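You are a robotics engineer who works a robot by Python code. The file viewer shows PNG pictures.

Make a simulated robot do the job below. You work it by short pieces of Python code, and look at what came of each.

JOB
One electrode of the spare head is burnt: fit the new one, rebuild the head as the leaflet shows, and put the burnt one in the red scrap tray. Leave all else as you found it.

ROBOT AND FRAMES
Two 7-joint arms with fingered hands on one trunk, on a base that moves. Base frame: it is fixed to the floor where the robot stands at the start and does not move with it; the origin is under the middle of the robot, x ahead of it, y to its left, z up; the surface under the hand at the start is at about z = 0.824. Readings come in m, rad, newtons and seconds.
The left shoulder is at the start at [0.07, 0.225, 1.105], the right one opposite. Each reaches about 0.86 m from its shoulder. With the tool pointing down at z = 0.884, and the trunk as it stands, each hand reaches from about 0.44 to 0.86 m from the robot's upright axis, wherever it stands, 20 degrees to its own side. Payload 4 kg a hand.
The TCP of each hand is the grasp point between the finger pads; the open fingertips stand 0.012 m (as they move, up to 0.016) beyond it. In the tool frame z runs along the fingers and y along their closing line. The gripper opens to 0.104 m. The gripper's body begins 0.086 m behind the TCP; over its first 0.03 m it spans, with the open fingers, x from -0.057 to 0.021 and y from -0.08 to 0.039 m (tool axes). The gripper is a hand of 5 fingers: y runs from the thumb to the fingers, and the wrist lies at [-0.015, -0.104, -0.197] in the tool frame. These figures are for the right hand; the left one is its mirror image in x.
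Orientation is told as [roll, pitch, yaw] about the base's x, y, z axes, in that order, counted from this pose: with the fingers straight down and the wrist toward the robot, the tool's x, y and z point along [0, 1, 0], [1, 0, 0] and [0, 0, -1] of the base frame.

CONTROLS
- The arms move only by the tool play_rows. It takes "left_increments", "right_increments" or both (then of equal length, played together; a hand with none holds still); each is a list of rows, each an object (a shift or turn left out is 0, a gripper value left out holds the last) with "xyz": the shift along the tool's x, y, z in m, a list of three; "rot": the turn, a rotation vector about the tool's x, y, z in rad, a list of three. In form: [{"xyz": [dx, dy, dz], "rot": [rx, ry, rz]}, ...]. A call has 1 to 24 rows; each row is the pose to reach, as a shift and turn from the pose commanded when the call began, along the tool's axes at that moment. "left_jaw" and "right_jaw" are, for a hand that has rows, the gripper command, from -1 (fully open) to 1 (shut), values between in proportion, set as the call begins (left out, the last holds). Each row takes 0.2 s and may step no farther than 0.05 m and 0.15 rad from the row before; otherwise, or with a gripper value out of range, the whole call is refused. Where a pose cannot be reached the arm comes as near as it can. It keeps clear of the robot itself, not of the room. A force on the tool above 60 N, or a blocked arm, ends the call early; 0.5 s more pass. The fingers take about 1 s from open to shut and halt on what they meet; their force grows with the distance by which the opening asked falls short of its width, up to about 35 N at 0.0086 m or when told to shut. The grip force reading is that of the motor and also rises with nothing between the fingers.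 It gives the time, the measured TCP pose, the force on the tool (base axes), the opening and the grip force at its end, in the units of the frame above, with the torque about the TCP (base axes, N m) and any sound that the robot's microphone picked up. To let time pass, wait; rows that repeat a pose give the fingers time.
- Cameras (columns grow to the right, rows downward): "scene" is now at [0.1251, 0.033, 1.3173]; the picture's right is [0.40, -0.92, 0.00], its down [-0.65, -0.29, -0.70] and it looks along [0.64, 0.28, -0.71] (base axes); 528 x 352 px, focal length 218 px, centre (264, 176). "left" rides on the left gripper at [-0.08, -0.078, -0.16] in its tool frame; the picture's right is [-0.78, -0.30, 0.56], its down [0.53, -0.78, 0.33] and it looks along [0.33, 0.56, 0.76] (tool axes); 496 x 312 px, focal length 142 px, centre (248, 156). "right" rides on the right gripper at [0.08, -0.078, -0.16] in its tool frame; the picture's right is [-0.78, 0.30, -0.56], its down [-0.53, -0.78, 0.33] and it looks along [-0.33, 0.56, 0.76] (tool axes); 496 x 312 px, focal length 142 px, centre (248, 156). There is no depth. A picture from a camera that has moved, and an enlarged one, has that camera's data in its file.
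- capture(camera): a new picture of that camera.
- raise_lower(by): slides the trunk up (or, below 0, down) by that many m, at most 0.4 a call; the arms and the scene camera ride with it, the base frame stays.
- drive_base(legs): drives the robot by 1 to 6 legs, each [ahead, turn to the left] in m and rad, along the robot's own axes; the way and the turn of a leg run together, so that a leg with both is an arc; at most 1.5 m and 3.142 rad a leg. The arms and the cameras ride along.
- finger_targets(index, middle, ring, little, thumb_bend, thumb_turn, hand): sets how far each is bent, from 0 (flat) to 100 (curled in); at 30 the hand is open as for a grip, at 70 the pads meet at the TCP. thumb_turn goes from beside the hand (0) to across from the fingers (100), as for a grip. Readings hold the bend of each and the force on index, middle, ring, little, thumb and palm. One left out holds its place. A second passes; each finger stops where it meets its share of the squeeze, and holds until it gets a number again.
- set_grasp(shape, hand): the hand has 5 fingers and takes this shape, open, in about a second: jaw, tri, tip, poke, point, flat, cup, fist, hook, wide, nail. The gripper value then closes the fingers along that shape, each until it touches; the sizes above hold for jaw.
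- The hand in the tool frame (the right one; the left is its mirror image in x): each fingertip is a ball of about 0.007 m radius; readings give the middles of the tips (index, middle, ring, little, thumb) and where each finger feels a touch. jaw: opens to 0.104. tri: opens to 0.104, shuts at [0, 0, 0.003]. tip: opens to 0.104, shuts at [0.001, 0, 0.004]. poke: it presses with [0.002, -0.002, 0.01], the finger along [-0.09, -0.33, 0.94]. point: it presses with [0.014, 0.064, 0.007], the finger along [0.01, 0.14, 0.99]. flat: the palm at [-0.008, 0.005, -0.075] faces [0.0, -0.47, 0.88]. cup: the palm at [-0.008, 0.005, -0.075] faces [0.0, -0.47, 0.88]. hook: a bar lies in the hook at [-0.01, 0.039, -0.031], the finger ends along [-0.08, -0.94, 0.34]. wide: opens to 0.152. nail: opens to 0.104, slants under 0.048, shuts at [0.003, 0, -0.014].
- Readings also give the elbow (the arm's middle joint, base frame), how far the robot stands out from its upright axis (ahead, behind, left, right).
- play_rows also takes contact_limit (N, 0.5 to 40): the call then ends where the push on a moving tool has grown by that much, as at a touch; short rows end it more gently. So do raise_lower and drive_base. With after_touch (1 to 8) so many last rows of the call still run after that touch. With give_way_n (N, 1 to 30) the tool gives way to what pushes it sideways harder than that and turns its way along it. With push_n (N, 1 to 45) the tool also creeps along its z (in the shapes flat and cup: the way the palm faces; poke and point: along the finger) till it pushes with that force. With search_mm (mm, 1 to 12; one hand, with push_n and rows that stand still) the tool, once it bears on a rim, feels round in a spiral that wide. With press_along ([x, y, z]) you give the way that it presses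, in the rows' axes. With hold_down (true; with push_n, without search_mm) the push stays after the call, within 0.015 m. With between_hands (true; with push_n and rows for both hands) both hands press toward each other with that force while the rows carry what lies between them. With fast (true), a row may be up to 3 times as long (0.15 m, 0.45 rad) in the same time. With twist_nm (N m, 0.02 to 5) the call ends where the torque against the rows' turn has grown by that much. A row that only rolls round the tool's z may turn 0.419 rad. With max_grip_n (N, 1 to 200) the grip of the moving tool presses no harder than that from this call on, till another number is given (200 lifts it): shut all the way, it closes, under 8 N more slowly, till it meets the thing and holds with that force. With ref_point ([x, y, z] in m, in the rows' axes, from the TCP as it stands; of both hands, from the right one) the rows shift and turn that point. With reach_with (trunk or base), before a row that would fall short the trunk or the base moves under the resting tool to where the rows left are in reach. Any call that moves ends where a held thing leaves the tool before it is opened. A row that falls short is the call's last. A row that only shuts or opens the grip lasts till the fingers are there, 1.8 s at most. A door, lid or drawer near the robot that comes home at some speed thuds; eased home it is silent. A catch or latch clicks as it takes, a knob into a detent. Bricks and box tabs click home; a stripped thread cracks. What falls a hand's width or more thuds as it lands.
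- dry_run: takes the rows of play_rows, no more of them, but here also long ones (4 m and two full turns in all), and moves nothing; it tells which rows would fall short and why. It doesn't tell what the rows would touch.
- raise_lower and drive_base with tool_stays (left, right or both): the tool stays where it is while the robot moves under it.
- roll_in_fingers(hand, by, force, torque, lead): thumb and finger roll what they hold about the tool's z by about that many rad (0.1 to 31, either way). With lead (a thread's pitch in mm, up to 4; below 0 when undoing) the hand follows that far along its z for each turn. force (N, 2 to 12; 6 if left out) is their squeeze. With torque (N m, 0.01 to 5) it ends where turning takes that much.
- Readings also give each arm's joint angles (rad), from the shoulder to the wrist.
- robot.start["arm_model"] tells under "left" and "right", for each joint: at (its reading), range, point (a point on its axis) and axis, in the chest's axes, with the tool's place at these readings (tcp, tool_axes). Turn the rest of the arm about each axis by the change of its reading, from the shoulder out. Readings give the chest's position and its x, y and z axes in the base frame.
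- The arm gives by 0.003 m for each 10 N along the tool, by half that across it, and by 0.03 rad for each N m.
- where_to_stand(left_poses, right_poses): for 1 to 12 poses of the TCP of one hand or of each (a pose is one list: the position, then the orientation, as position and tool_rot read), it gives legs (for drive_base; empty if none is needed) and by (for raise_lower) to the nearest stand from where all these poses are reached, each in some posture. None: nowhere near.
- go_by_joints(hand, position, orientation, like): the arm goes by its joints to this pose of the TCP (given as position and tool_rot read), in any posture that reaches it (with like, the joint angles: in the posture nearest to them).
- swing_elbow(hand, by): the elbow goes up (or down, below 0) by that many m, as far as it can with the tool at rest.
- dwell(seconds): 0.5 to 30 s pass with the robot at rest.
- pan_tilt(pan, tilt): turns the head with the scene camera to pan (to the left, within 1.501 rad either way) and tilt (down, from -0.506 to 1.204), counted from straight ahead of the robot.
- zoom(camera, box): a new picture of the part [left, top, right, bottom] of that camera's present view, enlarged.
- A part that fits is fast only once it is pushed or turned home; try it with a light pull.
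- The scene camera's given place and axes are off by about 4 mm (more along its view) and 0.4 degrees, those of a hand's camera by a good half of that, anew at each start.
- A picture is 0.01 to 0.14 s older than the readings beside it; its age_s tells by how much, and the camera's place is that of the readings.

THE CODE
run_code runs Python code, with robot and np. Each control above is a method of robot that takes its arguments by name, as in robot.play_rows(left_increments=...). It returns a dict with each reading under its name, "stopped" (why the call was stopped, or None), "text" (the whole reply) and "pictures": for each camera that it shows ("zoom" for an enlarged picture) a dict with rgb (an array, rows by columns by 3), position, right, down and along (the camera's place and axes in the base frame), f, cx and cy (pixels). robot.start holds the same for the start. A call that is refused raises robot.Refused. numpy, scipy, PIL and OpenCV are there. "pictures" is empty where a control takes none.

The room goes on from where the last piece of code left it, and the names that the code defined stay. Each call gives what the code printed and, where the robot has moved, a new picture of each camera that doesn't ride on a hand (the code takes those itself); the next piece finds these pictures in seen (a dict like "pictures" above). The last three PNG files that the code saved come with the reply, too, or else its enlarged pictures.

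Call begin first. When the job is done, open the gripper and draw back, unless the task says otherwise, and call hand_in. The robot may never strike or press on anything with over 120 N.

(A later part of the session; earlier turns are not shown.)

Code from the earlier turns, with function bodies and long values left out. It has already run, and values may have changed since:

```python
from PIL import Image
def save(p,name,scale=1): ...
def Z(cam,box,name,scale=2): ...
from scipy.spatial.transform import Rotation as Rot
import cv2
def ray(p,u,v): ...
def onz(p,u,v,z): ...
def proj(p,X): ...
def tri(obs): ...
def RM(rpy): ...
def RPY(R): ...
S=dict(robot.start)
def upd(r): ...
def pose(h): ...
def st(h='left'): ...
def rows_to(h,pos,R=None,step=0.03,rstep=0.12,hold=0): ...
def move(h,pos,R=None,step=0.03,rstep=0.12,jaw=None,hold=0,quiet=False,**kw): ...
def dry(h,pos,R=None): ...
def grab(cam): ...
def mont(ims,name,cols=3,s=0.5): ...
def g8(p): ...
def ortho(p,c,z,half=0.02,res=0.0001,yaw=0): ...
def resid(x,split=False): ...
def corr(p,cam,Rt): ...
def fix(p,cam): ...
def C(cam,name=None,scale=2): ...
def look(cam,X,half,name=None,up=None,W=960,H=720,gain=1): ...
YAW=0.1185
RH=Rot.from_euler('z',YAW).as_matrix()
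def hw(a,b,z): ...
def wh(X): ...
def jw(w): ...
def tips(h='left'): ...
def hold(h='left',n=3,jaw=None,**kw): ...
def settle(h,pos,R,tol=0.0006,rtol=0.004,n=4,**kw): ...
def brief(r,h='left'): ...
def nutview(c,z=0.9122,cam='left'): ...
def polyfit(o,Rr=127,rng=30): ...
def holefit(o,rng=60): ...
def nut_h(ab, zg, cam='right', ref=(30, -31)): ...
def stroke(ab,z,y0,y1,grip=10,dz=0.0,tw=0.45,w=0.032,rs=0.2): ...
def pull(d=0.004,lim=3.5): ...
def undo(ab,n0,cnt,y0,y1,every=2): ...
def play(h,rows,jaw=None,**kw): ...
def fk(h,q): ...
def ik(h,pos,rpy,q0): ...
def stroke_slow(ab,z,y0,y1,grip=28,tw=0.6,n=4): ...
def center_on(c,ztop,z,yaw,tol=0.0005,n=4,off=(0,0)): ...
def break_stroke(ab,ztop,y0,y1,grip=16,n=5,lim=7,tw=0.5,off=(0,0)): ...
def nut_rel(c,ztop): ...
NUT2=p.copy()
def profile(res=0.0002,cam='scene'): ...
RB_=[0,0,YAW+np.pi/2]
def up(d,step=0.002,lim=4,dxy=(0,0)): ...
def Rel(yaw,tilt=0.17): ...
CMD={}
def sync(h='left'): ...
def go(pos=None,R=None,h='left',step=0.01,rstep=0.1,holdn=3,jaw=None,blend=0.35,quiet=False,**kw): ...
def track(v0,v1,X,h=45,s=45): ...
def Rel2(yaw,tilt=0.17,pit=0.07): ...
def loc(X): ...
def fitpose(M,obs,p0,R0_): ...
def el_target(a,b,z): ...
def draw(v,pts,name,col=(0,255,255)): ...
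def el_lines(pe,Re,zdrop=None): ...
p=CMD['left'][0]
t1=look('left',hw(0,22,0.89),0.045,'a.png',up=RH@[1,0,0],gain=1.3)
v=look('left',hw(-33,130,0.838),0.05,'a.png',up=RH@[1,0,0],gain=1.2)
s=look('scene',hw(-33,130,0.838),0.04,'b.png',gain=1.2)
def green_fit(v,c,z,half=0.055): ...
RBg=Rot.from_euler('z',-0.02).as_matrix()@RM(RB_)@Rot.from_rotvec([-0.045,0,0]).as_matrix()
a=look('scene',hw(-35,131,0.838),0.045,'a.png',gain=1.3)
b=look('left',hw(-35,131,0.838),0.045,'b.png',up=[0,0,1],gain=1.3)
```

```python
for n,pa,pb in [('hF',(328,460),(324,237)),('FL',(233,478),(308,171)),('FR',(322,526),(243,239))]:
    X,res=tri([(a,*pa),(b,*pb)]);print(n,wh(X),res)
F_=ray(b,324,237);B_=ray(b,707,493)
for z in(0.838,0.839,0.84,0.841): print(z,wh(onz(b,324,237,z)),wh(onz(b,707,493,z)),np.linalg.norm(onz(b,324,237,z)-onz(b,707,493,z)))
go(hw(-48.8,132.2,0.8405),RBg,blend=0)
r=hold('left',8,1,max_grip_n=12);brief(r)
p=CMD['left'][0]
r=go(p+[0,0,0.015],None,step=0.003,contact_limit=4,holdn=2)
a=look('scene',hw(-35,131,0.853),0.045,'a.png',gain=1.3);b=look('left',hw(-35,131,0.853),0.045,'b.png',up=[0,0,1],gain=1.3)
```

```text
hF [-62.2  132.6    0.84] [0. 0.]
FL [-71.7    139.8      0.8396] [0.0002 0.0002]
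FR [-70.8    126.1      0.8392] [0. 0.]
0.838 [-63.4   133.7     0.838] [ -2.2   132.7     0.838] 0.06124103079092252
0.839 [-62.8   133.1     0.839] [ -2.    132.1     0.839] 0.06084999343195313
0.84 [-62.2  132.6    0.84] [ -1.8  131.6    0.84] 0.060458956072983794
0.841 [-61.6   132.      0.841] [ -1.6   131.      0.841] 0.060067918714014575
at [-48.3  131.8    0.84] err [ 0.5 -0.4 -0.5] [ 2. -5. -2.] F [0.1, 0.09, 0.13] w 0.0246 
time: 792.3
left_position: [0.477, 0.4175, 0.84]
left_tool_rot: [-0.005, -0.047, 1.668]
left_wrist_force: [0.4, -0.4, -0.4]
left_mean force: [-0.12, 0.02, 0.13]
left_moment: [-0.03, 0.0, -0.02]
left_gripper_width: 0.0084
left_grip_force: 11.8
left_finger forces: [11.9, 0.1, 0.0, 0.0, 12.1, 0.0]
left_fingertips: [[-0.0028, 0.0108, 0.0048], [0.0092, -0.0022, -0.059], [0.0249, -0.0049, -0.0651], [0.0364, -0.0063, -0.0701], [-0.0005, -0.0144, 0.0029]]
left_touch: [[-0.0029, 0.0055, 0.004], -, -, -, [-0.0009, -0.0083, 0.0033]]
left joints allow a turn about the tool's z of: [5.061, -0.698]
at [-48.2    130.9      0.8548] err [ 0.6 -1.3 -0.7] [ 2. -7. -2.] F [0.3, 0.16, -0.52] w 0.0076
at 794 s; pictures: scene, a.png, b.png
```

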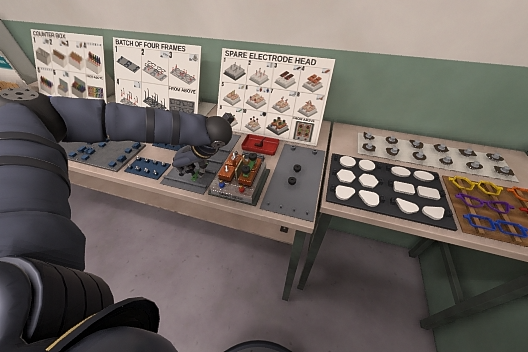

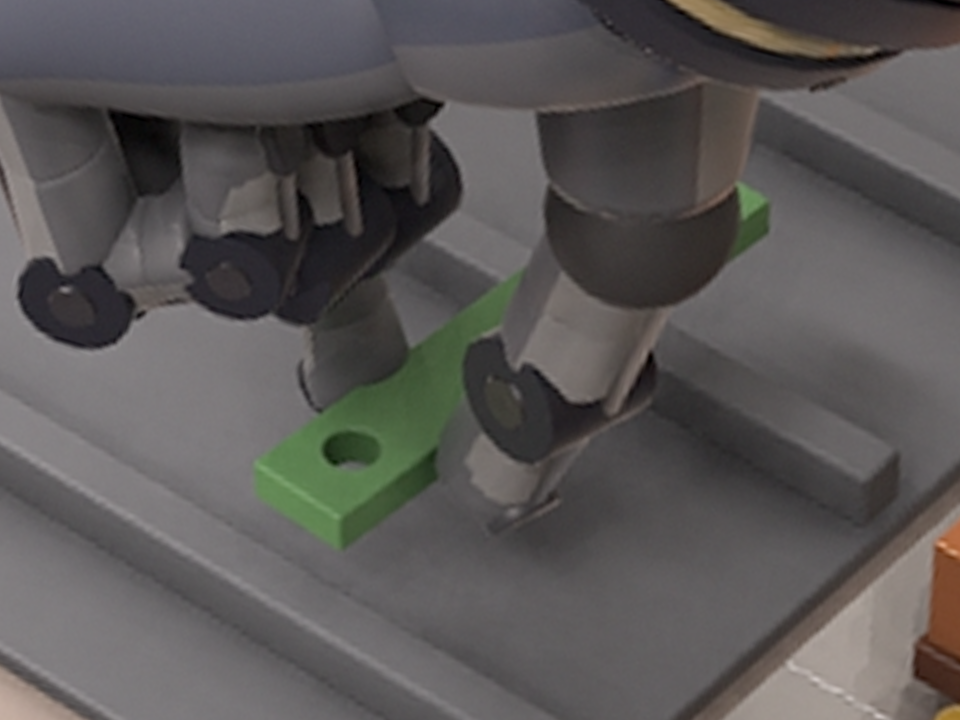

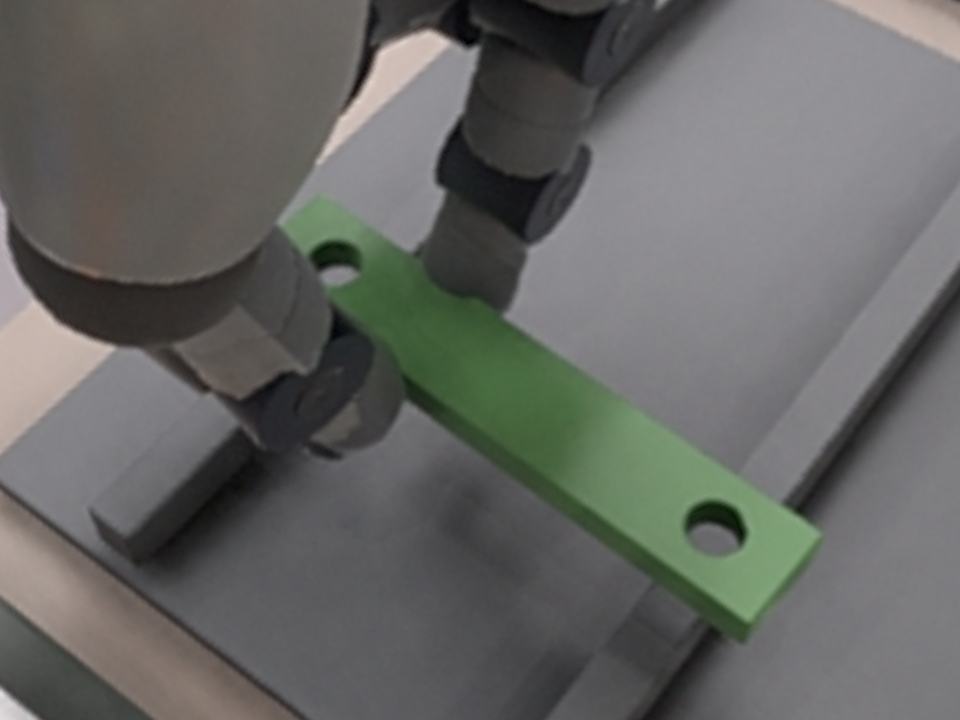

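```python
BM=dict(hF=(-30,0,0),hB=(30,0,0),FL=(-39.7,7.4,0),FR=(-39.7,-7.4,0),BR=(39.7,-7.4,0),BL=(39.7,7.4,0),BRb=(39.7,-7.4,-5),FRb=(-39.7,-7.4,-5),FLb=(-39.7,7.4,-5))
pb_,Rb_=fitpose(BM,[(b,dict(hF=(336,262),hB=(716,528),FL=(319,195),BL=(823,537),BR=(750,624),BRb=(744,643))),(a,dict(hF=(351,449),FL=(255,464),FR=(342,517),FRb=(341,550),BR=(769,203),BRb=(768,234)))],hw(-32,131,0.854),RH)
print(wh(pb_),Rot.from_matrix(RH.T@Rb_).as_rotvec())
p,R=pose('left');B_t=R.T@(pb_-p);B_R=R.T@Rb_;print(B_t)
def bar_target(a,b,z):
    Rt=RH@B_R.T;return hw(a,b,z)-Rt@B_t,Rt
pt,Rt=bar_target(0.2,30.6,0.93);print(wh(pt),RPY(Rt),dry('left',pt,Rt).split('\n')[0])
p=CMD['left'][0];go([p[0],p[1],0.932],None,step=0.01,holdn=0)
go(pt+RH@[0,0.001,0.002],Rt,step=0.01,rstep=0.03);print(S['left_joint angles'])
pt,Rt=bar_target(0.2,30.8,0.919);go(pt,Rt,step=0.003,contact_limit=2.5)
a=look('scene',hw(-5,28,0.912),0.04,'a.png',gain=1.3);b=look('left',hw(0,28,0.912),0.042,'b.png',up=[0,0,1],gain=1.3)
```

```text
rms 0.13 cam2 offset [-0.9  0.4 -0.1]
[-28.3    129.2      0.8548] [-0.0364  0.0041 -0.0496]
[-0.0199 -0.0012  0.0001]
[-19.7     31.3      0.9299] [-0.0112 -0.0824  1.7179] every row is in reach
at [-48.9    133.5      0.9316] err [-0.3  1.8 -0.4] [ 1. -4. -1.] F [0.4, 1.0, -0.4] w 0.0076 
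at [-19.9     31.1      0.9317] err [-0.2 -1.2 -0.2] [-0.  0. -4.] F [0.14, -0.17, 0.15] w 0.0077 
[1.92, 0.705, -2.079, 1.726, 1.442, -1.904, 2.634]
at [-19.4     31.2      0.9185] err [ 0.2 -0.3 -0.4] [-0.  0. -4.] F [0.05, 0.42, 0.07] w 0.0077
at 801 s; pictures: scene, a.png, b.png
```

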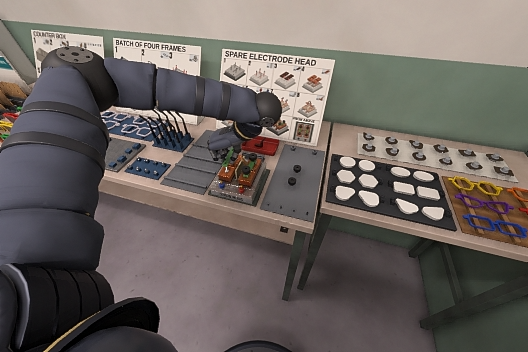

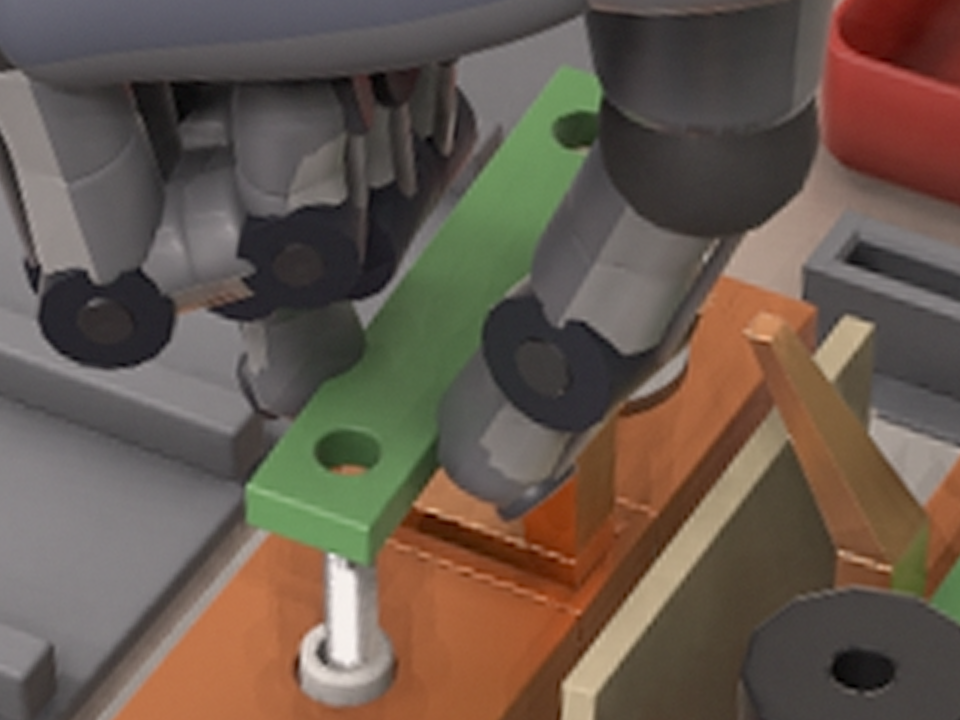

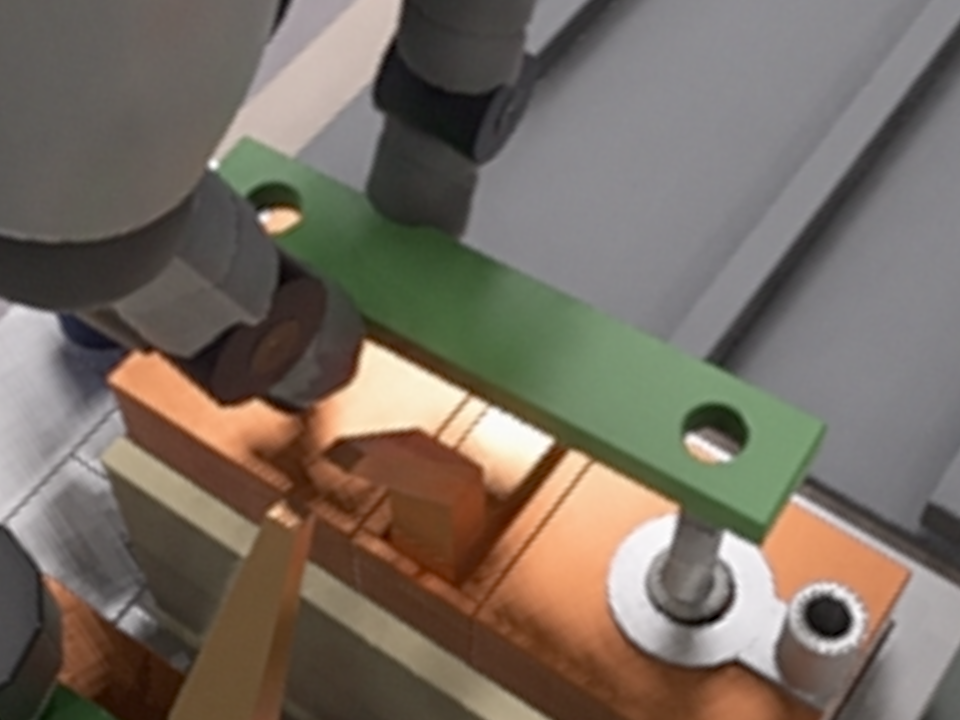

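```python
pb_,Rb_=fitpose(BM,[(b,dict(hF=(273,208),hB=(715,433),FL=(244,137),BL=(827,424),BR=(767,525),BRb=(760,546))),(a,dict(hF=(348,450),FL=(248,488),FR=(369,527),FRb=(370,564),BL=(563,66)))],hw(0,31,0.919),RH)
print(wh(pb_),Rot.from_matrix(RH.T@Rb_).as_rotvec())
p,R=pose('left');print(R.T@(pb_-p),B_t);B_t=R.T@(pb_-p);B_R=R.T@Rb_
print('holes',[wh(pb_+Rb_@np.array([x,0,-5])/1000) for x in(-30,30)])
print('t1 studs',wh(onz(t1,411,619,.9075)),wh(onz(t1,410,97,.9075)),'sleeveB',wh(onz(t1,411,123,.886)),'sleeveF',wh(onz(t1,407,594,.886)))
print('b sleeveB',wh(onz(b,690,580,.886)),'lug ring',wh(onz(b,692,590,.8855)),'a sleeveF',wh(onz(a,347,657,.886)))
def circ(c,r,n=24): 
    P_=[c+r*np.array([np.cos(t),np.sin(t),0]) for t in np.linspace(0,2*np.pi,n+1)];return list(zip(P_[:-1],P_[1:]))
L=[]
for x in(-30,30):
    h_=pb_+Rb_@np.array([x,0,-5])/1000
    L+=[(h_,np.array([h_[0],h_[1],0.886]))]+circ(np.array([h_[0],h_[1],0.886]),0.003)+circ(np.array([h_[0],h_[1],0.895]),0.003)
draw(a,L,'a.png');draw(b,L,'b.png')
```

```text
rms 0.12 cam2 offset [-0.3  1.2  0.5]
[-1.    30.1    0.918] [-0.0024 -0.0208  0.047 ]
[-0.0184 -0.0016  0.0006] [-0.0199 -0.0012  0.0001]
holes [array([-30.9   ,  28.7   ,   0.9124]), array([29.    , 31.5   ,  0.9136])]
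t1 studs [-30.2     30.1      0.9075] [30.     30.3     0.9075] sleeveB [30.3   30.8    0.886] sleeveF [-29.6    31.2     0.886]
b sleeveB [30.4   30.3    0.886] lug ring [31.2    29.5     0.8855] a sleeveF [-30.1    31.3     0.886]
at 801 s; pictures: a.png, b.png
```

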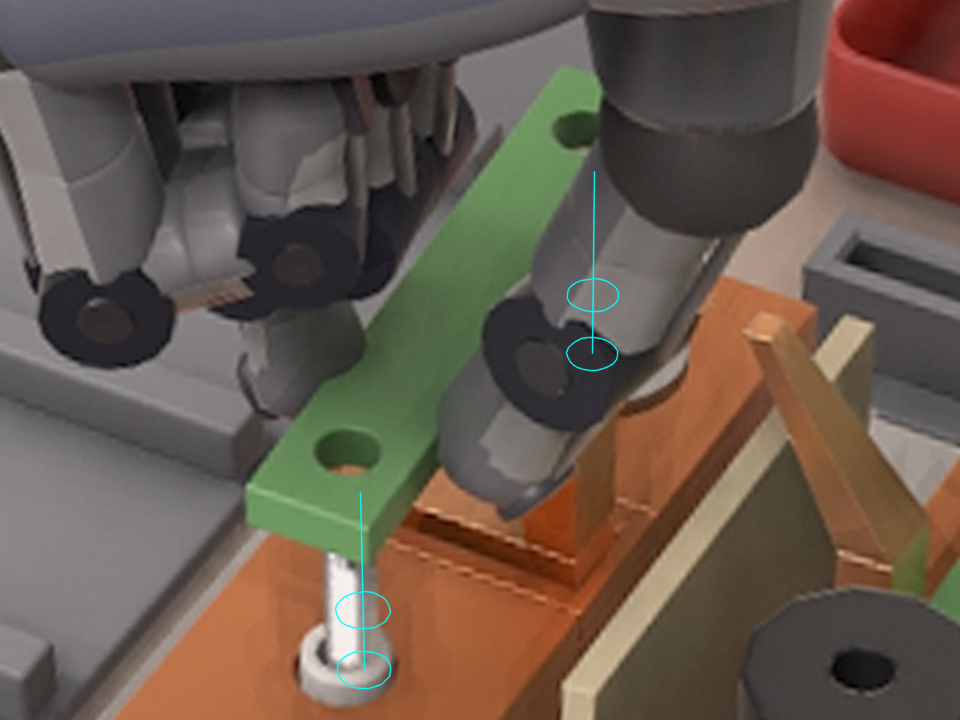

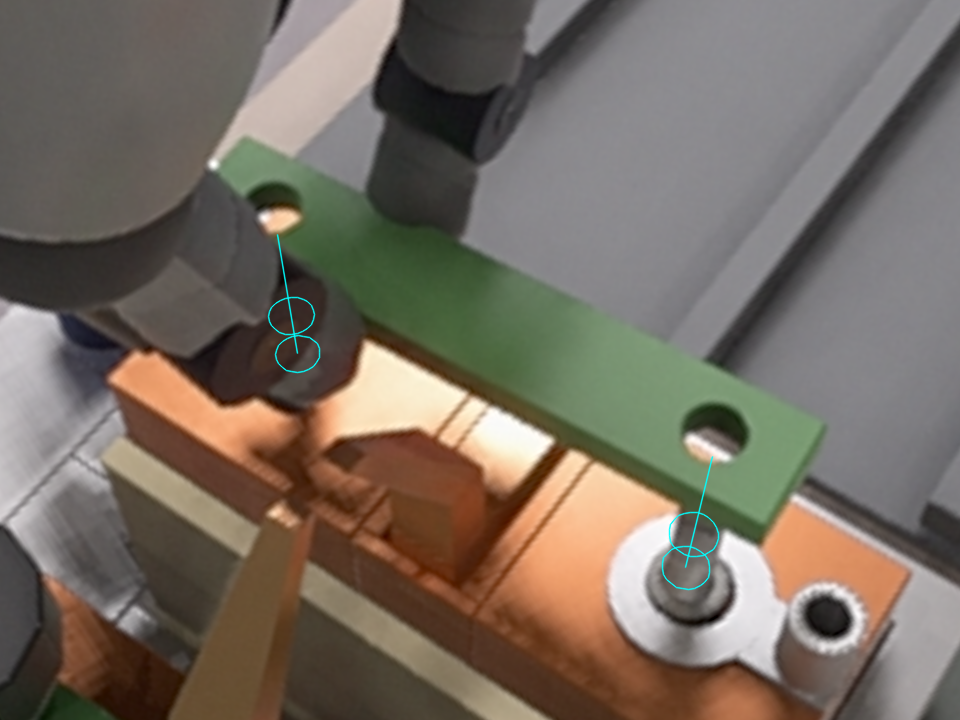

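```python
pt,Rt=bar_target(0.2,30.5,0.9155);go(pt,Rt,step=0.002,rstep=0.02,contact_limit=2.5)
a=look('scene',hw(-5,28,0.912),0.04,'a.png',gain=1.3);b=look('left',hw(0,28,0.912),0.042,'b.png',up=[0,0,1],gain=1.3)
p,R=pose('left');pb_=p+R@B_t;Rb_=R@B_R
def bar_lines(pb_,Rb_):
    L=[]
    for x in(-30,30):
        h_=pb_+Rb_@np.array([x,0,0])/1000
        L+=[(h_,np.array([h_[0],h_[1],0.886]))]+circ(np.array([h_[0],h_[1],0.886]),0.003)+circ(h_,0.0036)
    return L
print([wh(pb_+Rb_@np.array([x,0,-5])/1000) for x in(-30,30)])
draw(a,bar_lines(pb_,Rb_),'a.png');draw(b,bar_lines(pb_,Rb_),'b.png')
```

```text
at [-19.1     32.7      0.9166] err [-1.   0.2  0.2] [ 2. -3. -2.] F [-0.11, 0.25, -0.09] w 0.0077 
[array([-30.7   ,  30.7   ,   0.9107]), array([29.3   , 30.6   ,  0.9108])]
at 802 s; pictures: scene, a.png, b.png
```

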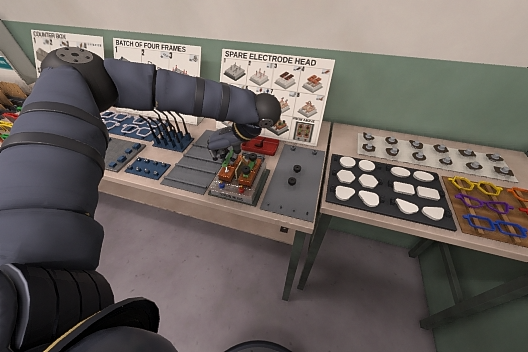

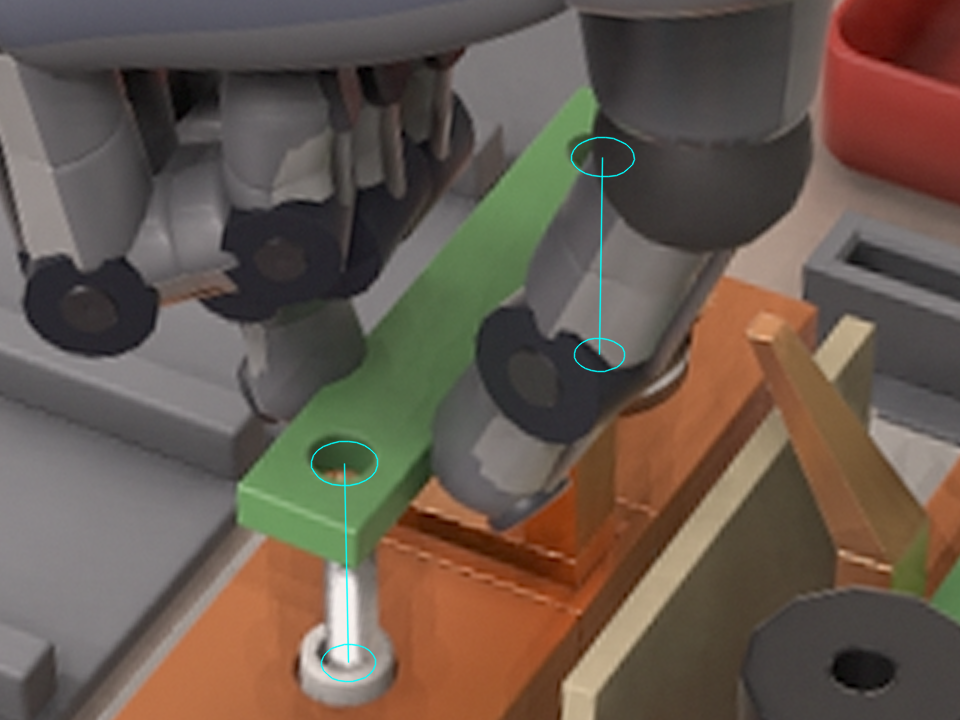

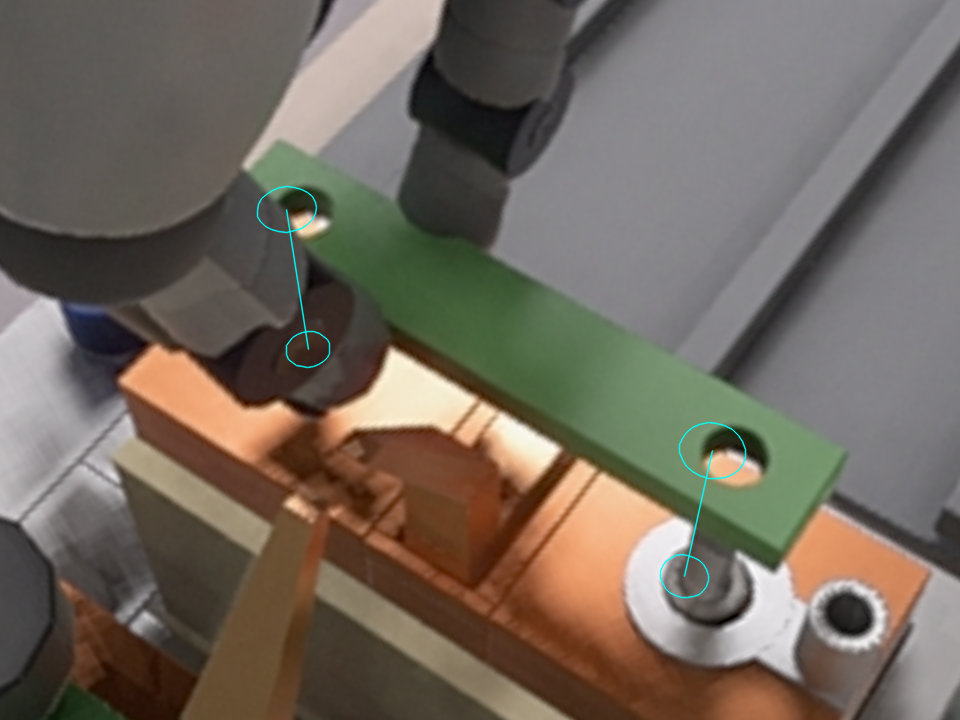

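```python
p=CMD['left'][0]
r=go(p+RH@[0,-0.0002,-0.012],None,step=0.001,contact_limit=2.5,holdn=2)
a=look('scene',hw(-5,28,0.905),0.04,'a.png',gain=1.3);b=look('left',hw(0,28,0.905),0.042,'b.png',up=[0,0,1],gain=1.3)
```

```text
at [-19.1     34.2      0.9135] err [-0.6  1.8  9. ] [ 1. -2. -1.] F [-0.4, -0.1, 0.5] w 0.0075 stopped in row 6 (left hand): the force on the tool changed
at 804 s; pictures: scene, a.png, b.png
```

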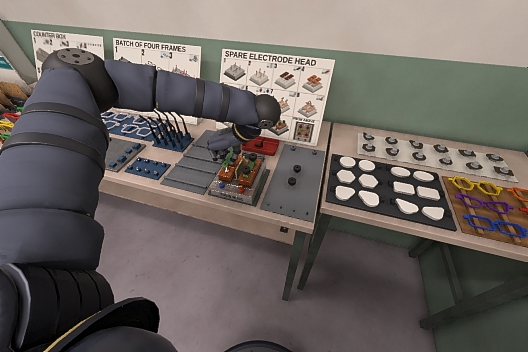

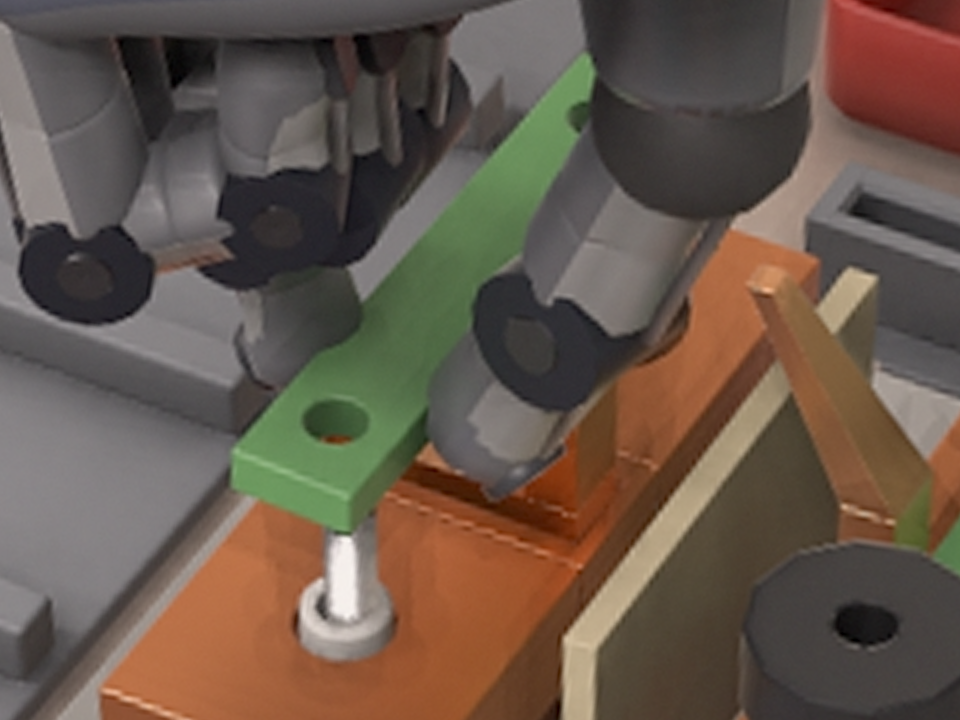

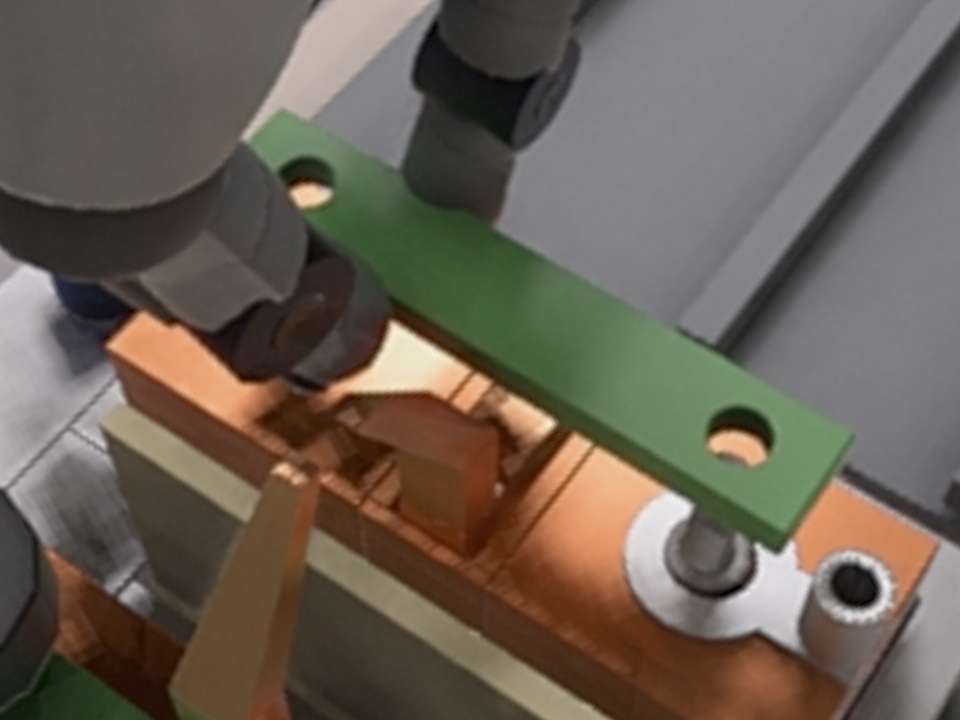

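```python
pb_,Rb_=fitpose(BM,[(b,dict(hF=(306,181),hB=(740,437),FL=(283,108),BL=(854,437),BR=(786,533),BRb=(780,553))),(a,dict(hF=(336,419),FL=(233,453),FR=(349,497),FRb=(350,533)))],hw(0,31,0.913),RH)
print(wh(pb_),Rot.from_matrix(RH.T@Rb_).as_rotvec(),'holes',[wh(pb_+Rb_@np.array([x,0,-5])/1000) for x in(-30,30)])
print('sleeveB',wh(onz(b,710,549,.886)),'sleeveF',wh(onz(a,346,611,.886)))
p=CMD['left'][0]
go(p+RH@[0.0002,-0.0016,0.0015],None,step=0.001,blend=0)
a=look('scene',hw(-5,28,0.905),0.04,'a.png',gain=1.3);b=look('left',hw(0,28,0.905),0.042,'b.png',up=[0,0,1],gain=1.3)
```

```text
rms 0.16 cam2 offset [-1.   0.2 -0.8]
[ 1.7    32.1     0.9131] [-0.0031  0.0139 -0.0059] holes [array([-28.4   ,  32.3   ,   0.9086]), array([31.6   , 31.9   ,  0.9077])]
sleeveB [31.3   32.     0.886] sleeveF [-30.1    31.3     0.886]
at [-17.8     31.9      0.9145] err [ 1.1 -0.7 -0.5] [0. 0. 0.] F [-0.08, -0.09, -0.17] w 0.0075
at 805 s; pictures: scene, a.png, b.png
```

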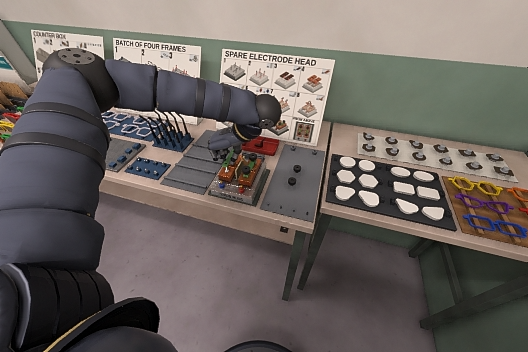

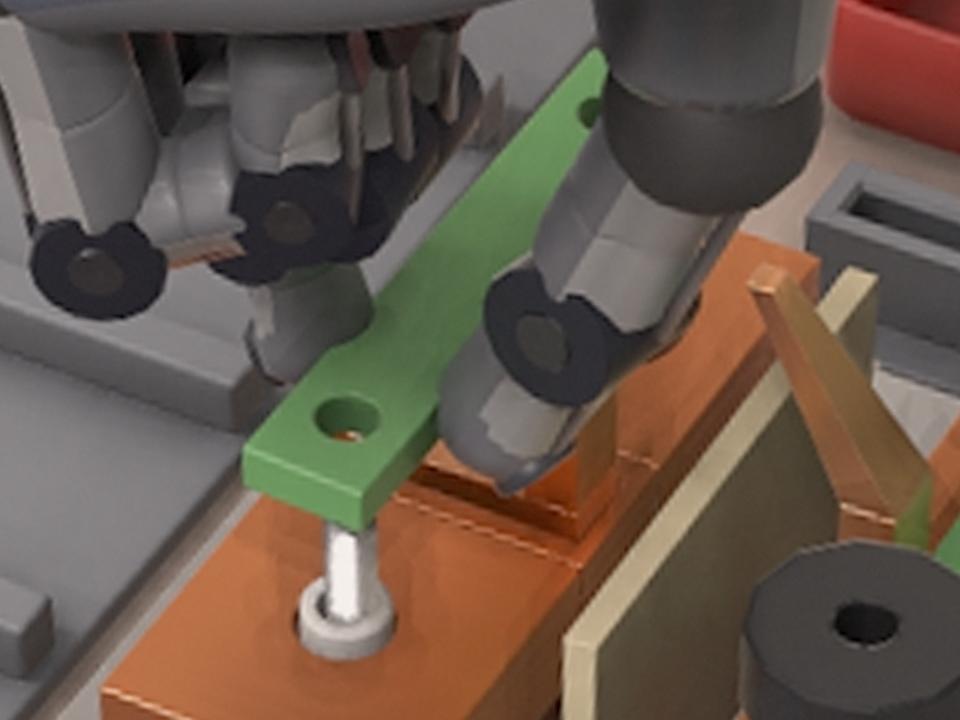

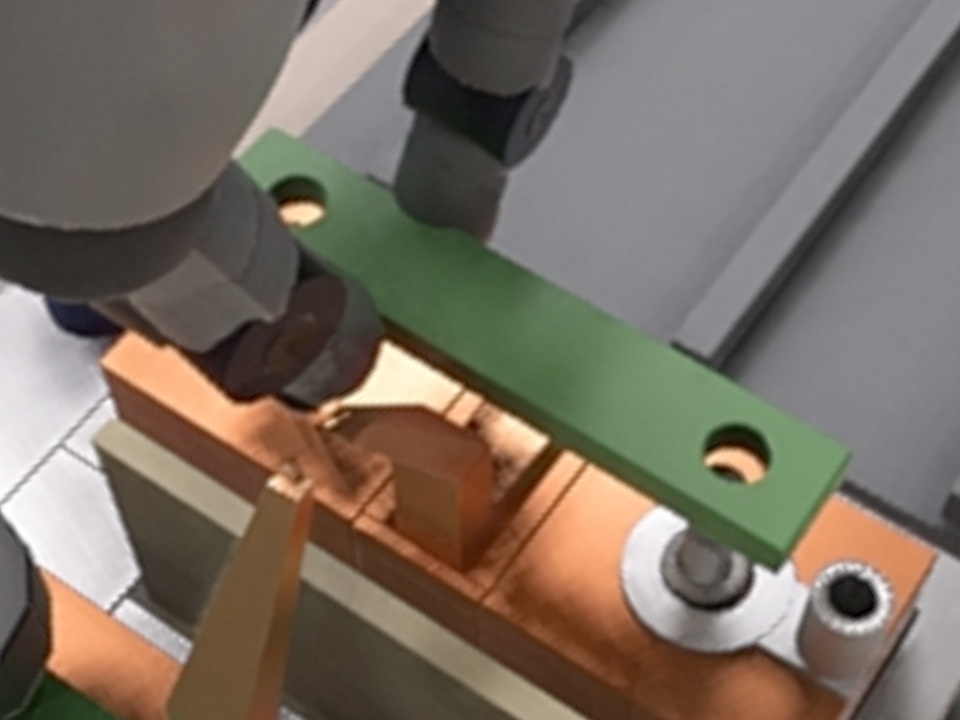

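```python
p=CMD['left'][0]
r=go(p+RH@[-0.0005,-0.0005,-0.012],None,step=0.001,contact_limit=3,holdn=2)
a=look('scene',hw(-5,28,0.905),0.04,'a.png',gain=1.3);b=look('left',hw(0,28,0.905),0.042,'b.png',up=[0,0,1],gain=1.3)
```

```text
at [-17.6     31.9      0.9016] err [ 1.8 -0.2 -1.4] [-0. -0.  2.] F [-0.23, -0.13, -0.18] w 0.0075
at 808 s; pictures: scene, a.png, b.png
```

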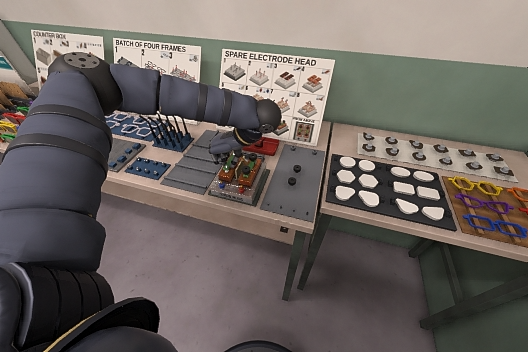

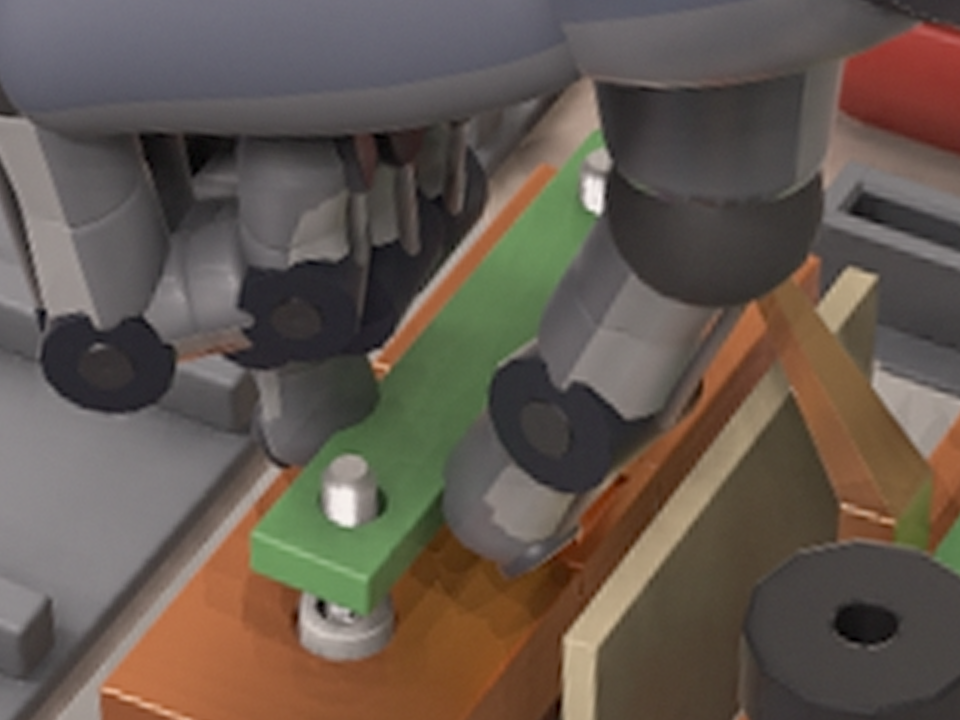

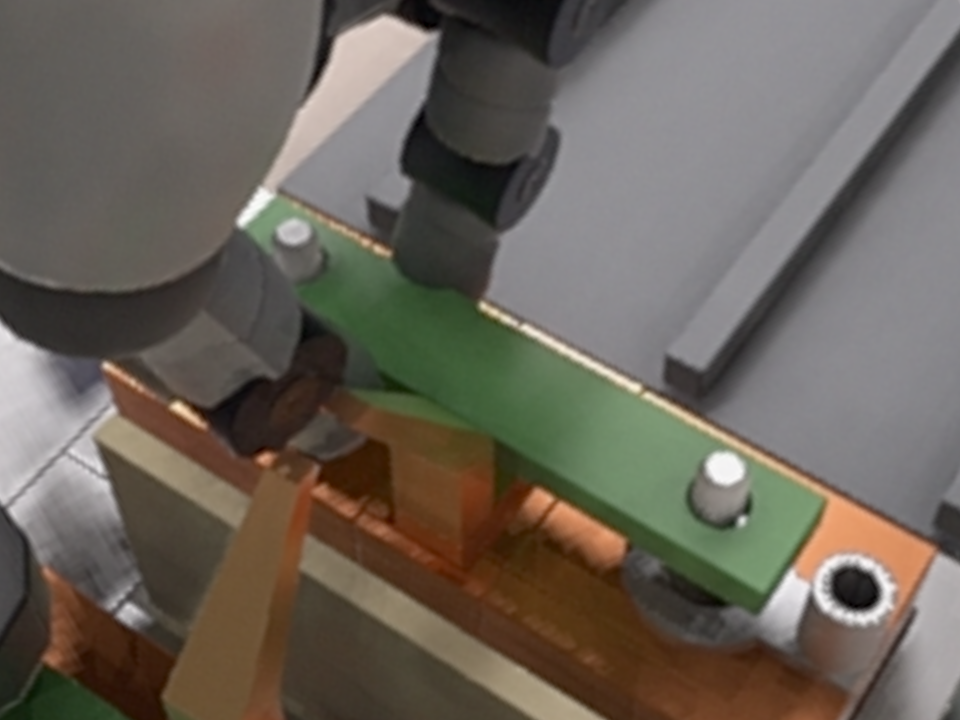

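```python
p=CMD['left'][0]
r=go(p+RH@[-0.0007,0.0005,-0.008],None,step=0.001,contact_limit=2.5,holdn=1)
hold('left',5,jw(0.0175))
a=look('scene',hw(-5,28,0.895),0.04,'a.png',gain=1.3)
p=CMD['left'][0]
r=go(p+RH@[0,0.0005,0.04],None,step=0.003,contact_limit=3,holdn=1,max_grip_n=200)
b=look('left',hw(0,28,0.895),0.042,'b.png',up=[0,0,1],gain=1.3);c=look('scene',hw(0,22,0.89),0.05,'c.png')
```

```text
at [-19.9     30.4      0.8951] err [-0.4 -2.2  0.6] [-2.  1.  0.] F [-0.4, -0.2, 1.0] w 0.0076 stopped in row 10 (left hand): the force on the tool changed
at [-19.3     32.4      0.9359] err [0.5 1.5 0.8] [ 3. -3.  1.] F [0.1, 0.8, 0.0] w 0.0166
at 816 s; pictures: scene, a.png, b.png, c.png
```

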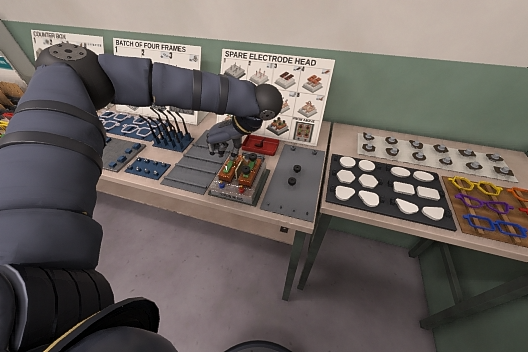

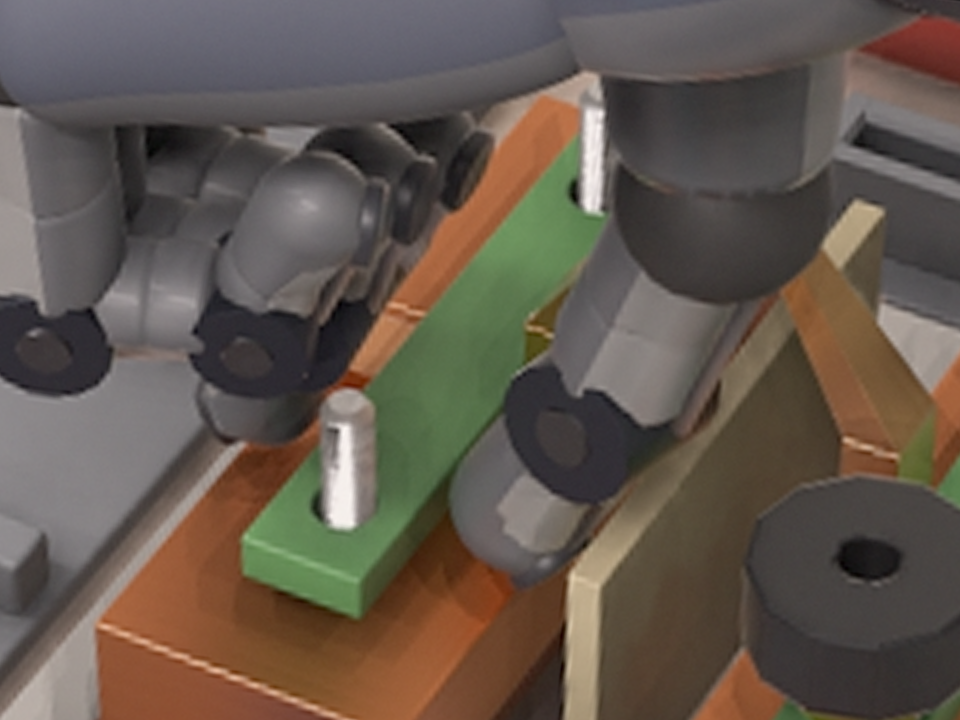

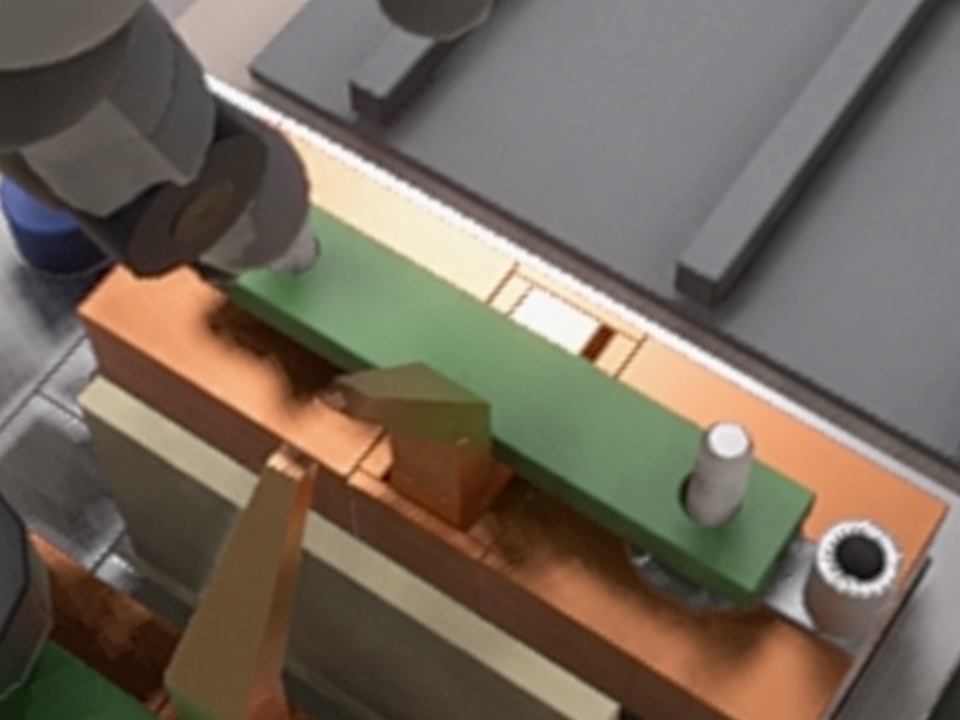

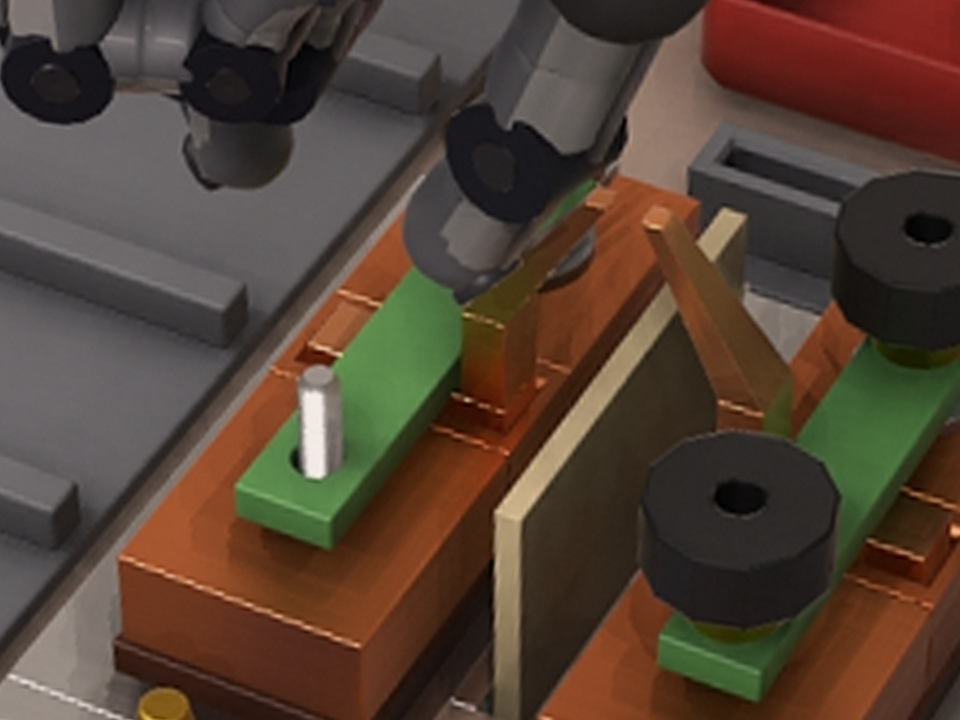

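```python
go(hw(-20,60,0.955),None,step=0.01,holdn=0)
go(hw(10,80,0.97),[0,0,0.0],step=0.02,holdn=0)
go([0.612,0.3974,0.96],[0,0,0],step=0.02);print(S['left_joint angles'])
t1=look('left',hw(0,22,0.89),0.045,'a.png',up=RH@[1,0,0],gain=1.3)
t3=look('scene',hw(0,22,0.89),0.04,'b.png',gain=1.3)
```

```text
at [-18.4     62.1      0.9544] err [ 1.6  2.1 -0.6] [ 3. -3.  1.] F [-1.0, -0.1, -0.6] w 0.0166 
at [10.3    79.1     0.9695] err [ 0.3 -0.9 -0.5] [ 5. -5.  2.] F [0.6, -0.3, 0.4] w 0.0166 
at [84.9    96.7     0.9597] err [ 1.5  0.9 -0.3] [ 1. -1.  3.] F [0.44, 0.23, 0.1] w 0.0166 
[2.037, 1.129, -2.107, 1.595, 1.443, -0.876, 0.538]
at 823 s; pictures: scene, a.png, b.png
```

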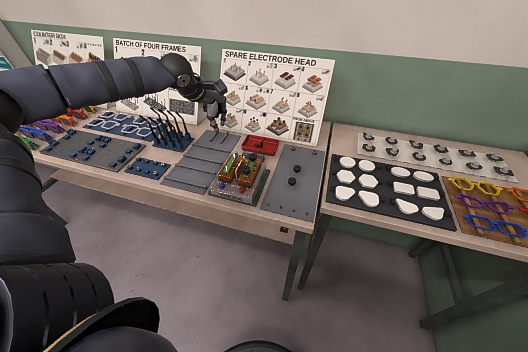

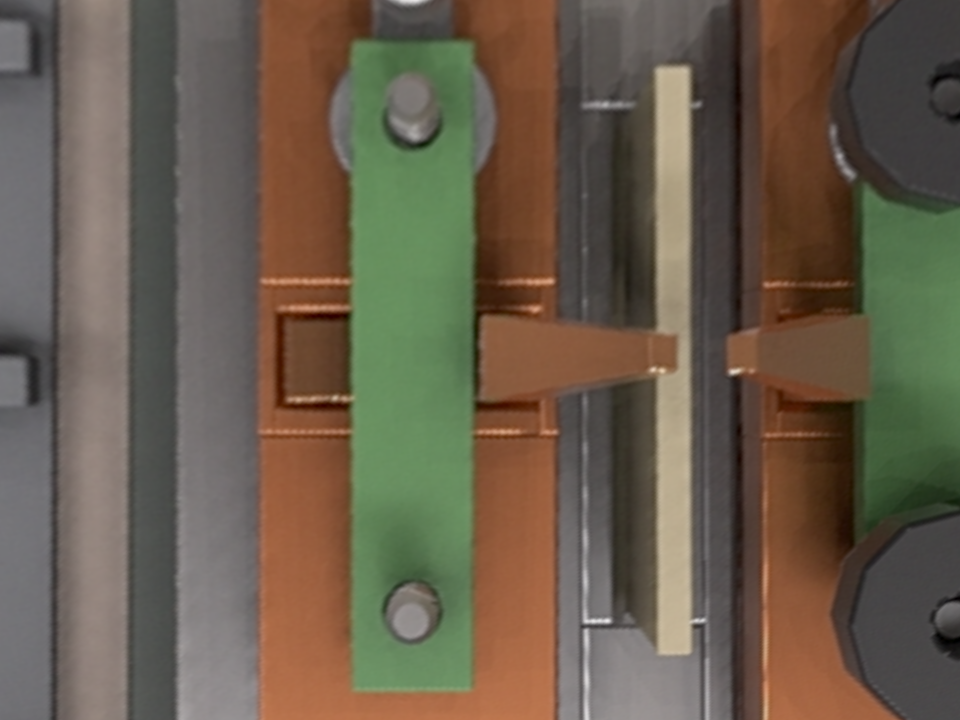

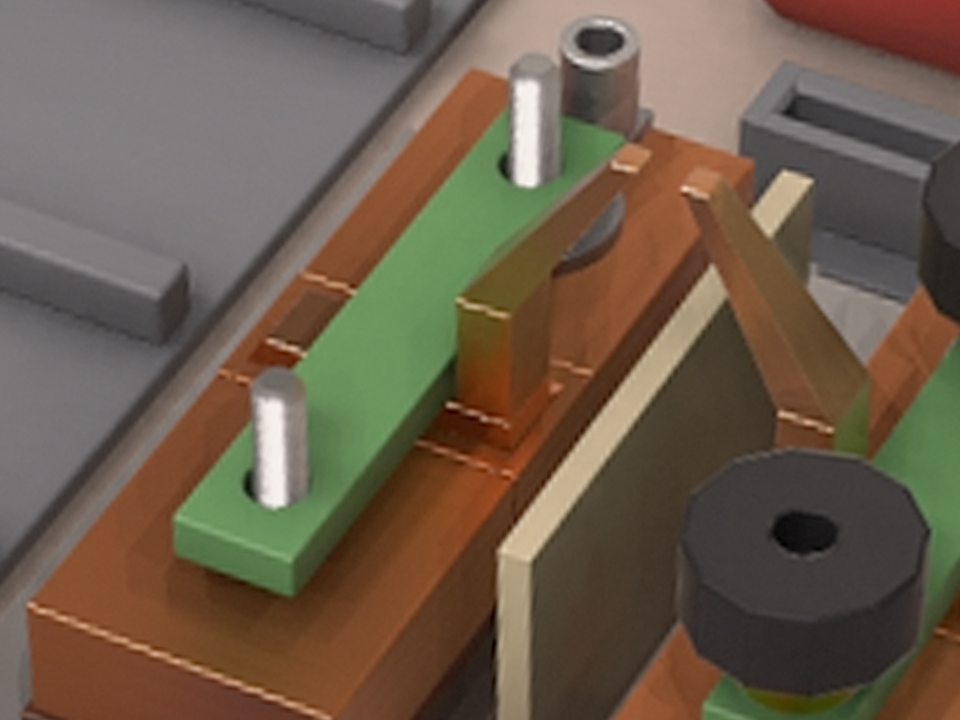

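```python
def Rn(yaw,pit=0.025): return RM([0,0,yaw])@Rot.from_rotvec([-pit,0,0]).as_matrix()
go([0.62,0.30,0.99],[0,0,-0.3],step=0.025,holdn=0,jaw=jw(0.036))
go([NUT2[0],NUT2[1],0.97],Rn(-0.6),step=0.025)
go([NUT2[0],NUT2[1],0.875],Rn(-0.6),step=0.015,contact_limit=3);print(S['left_joint angles'])
def nut_xy(c,ztop):
    X,th,s,o=nut_rel(np.array([c[0],c[1],0]),ztop);return X,th,s,o
X,th,s,o=nut_xy(NUT2,0.846);print(X,th,s,NUT2)
Image.fromarray(o).resize((800,800)).save('a.png')
b=look('left',[X[0],X[1],0.845],0.04,'b.png',up=[0,0,1],gain=1.5);c=look('scene',[X[0],X[1],0.845],0.04,'c.png',gain=1.5)
```

```text
at [79.     -0.2     0.9909] err [-0.8  1.6  0.9] [ 7. -0.  2.] F [-0.5, 1.3, 0.3] w 0.0333 
at [  90.5    -166.9       0.9703] err [ 1.  -0.6  0.3] [ 6. -4.  0.] F [-0.06, -0.14, 0.01] w 0.0334 
at [  90.2    -166.4       0.8749] err [ 0.7 -0.2 -0.1] [ 1.  5. -1.] F [-0.24, 0.28, -0.09] w 0.0334 
[1.738, 0.635, -2.018, 1.473, 1.548, -0.593, 0.309]
[0.6493 0.1409 0.846 ] 4.0 4573 [0.649  0.1379 0.8415]
at 832 s; pictures: scene, a.png, b.png, c.png
```

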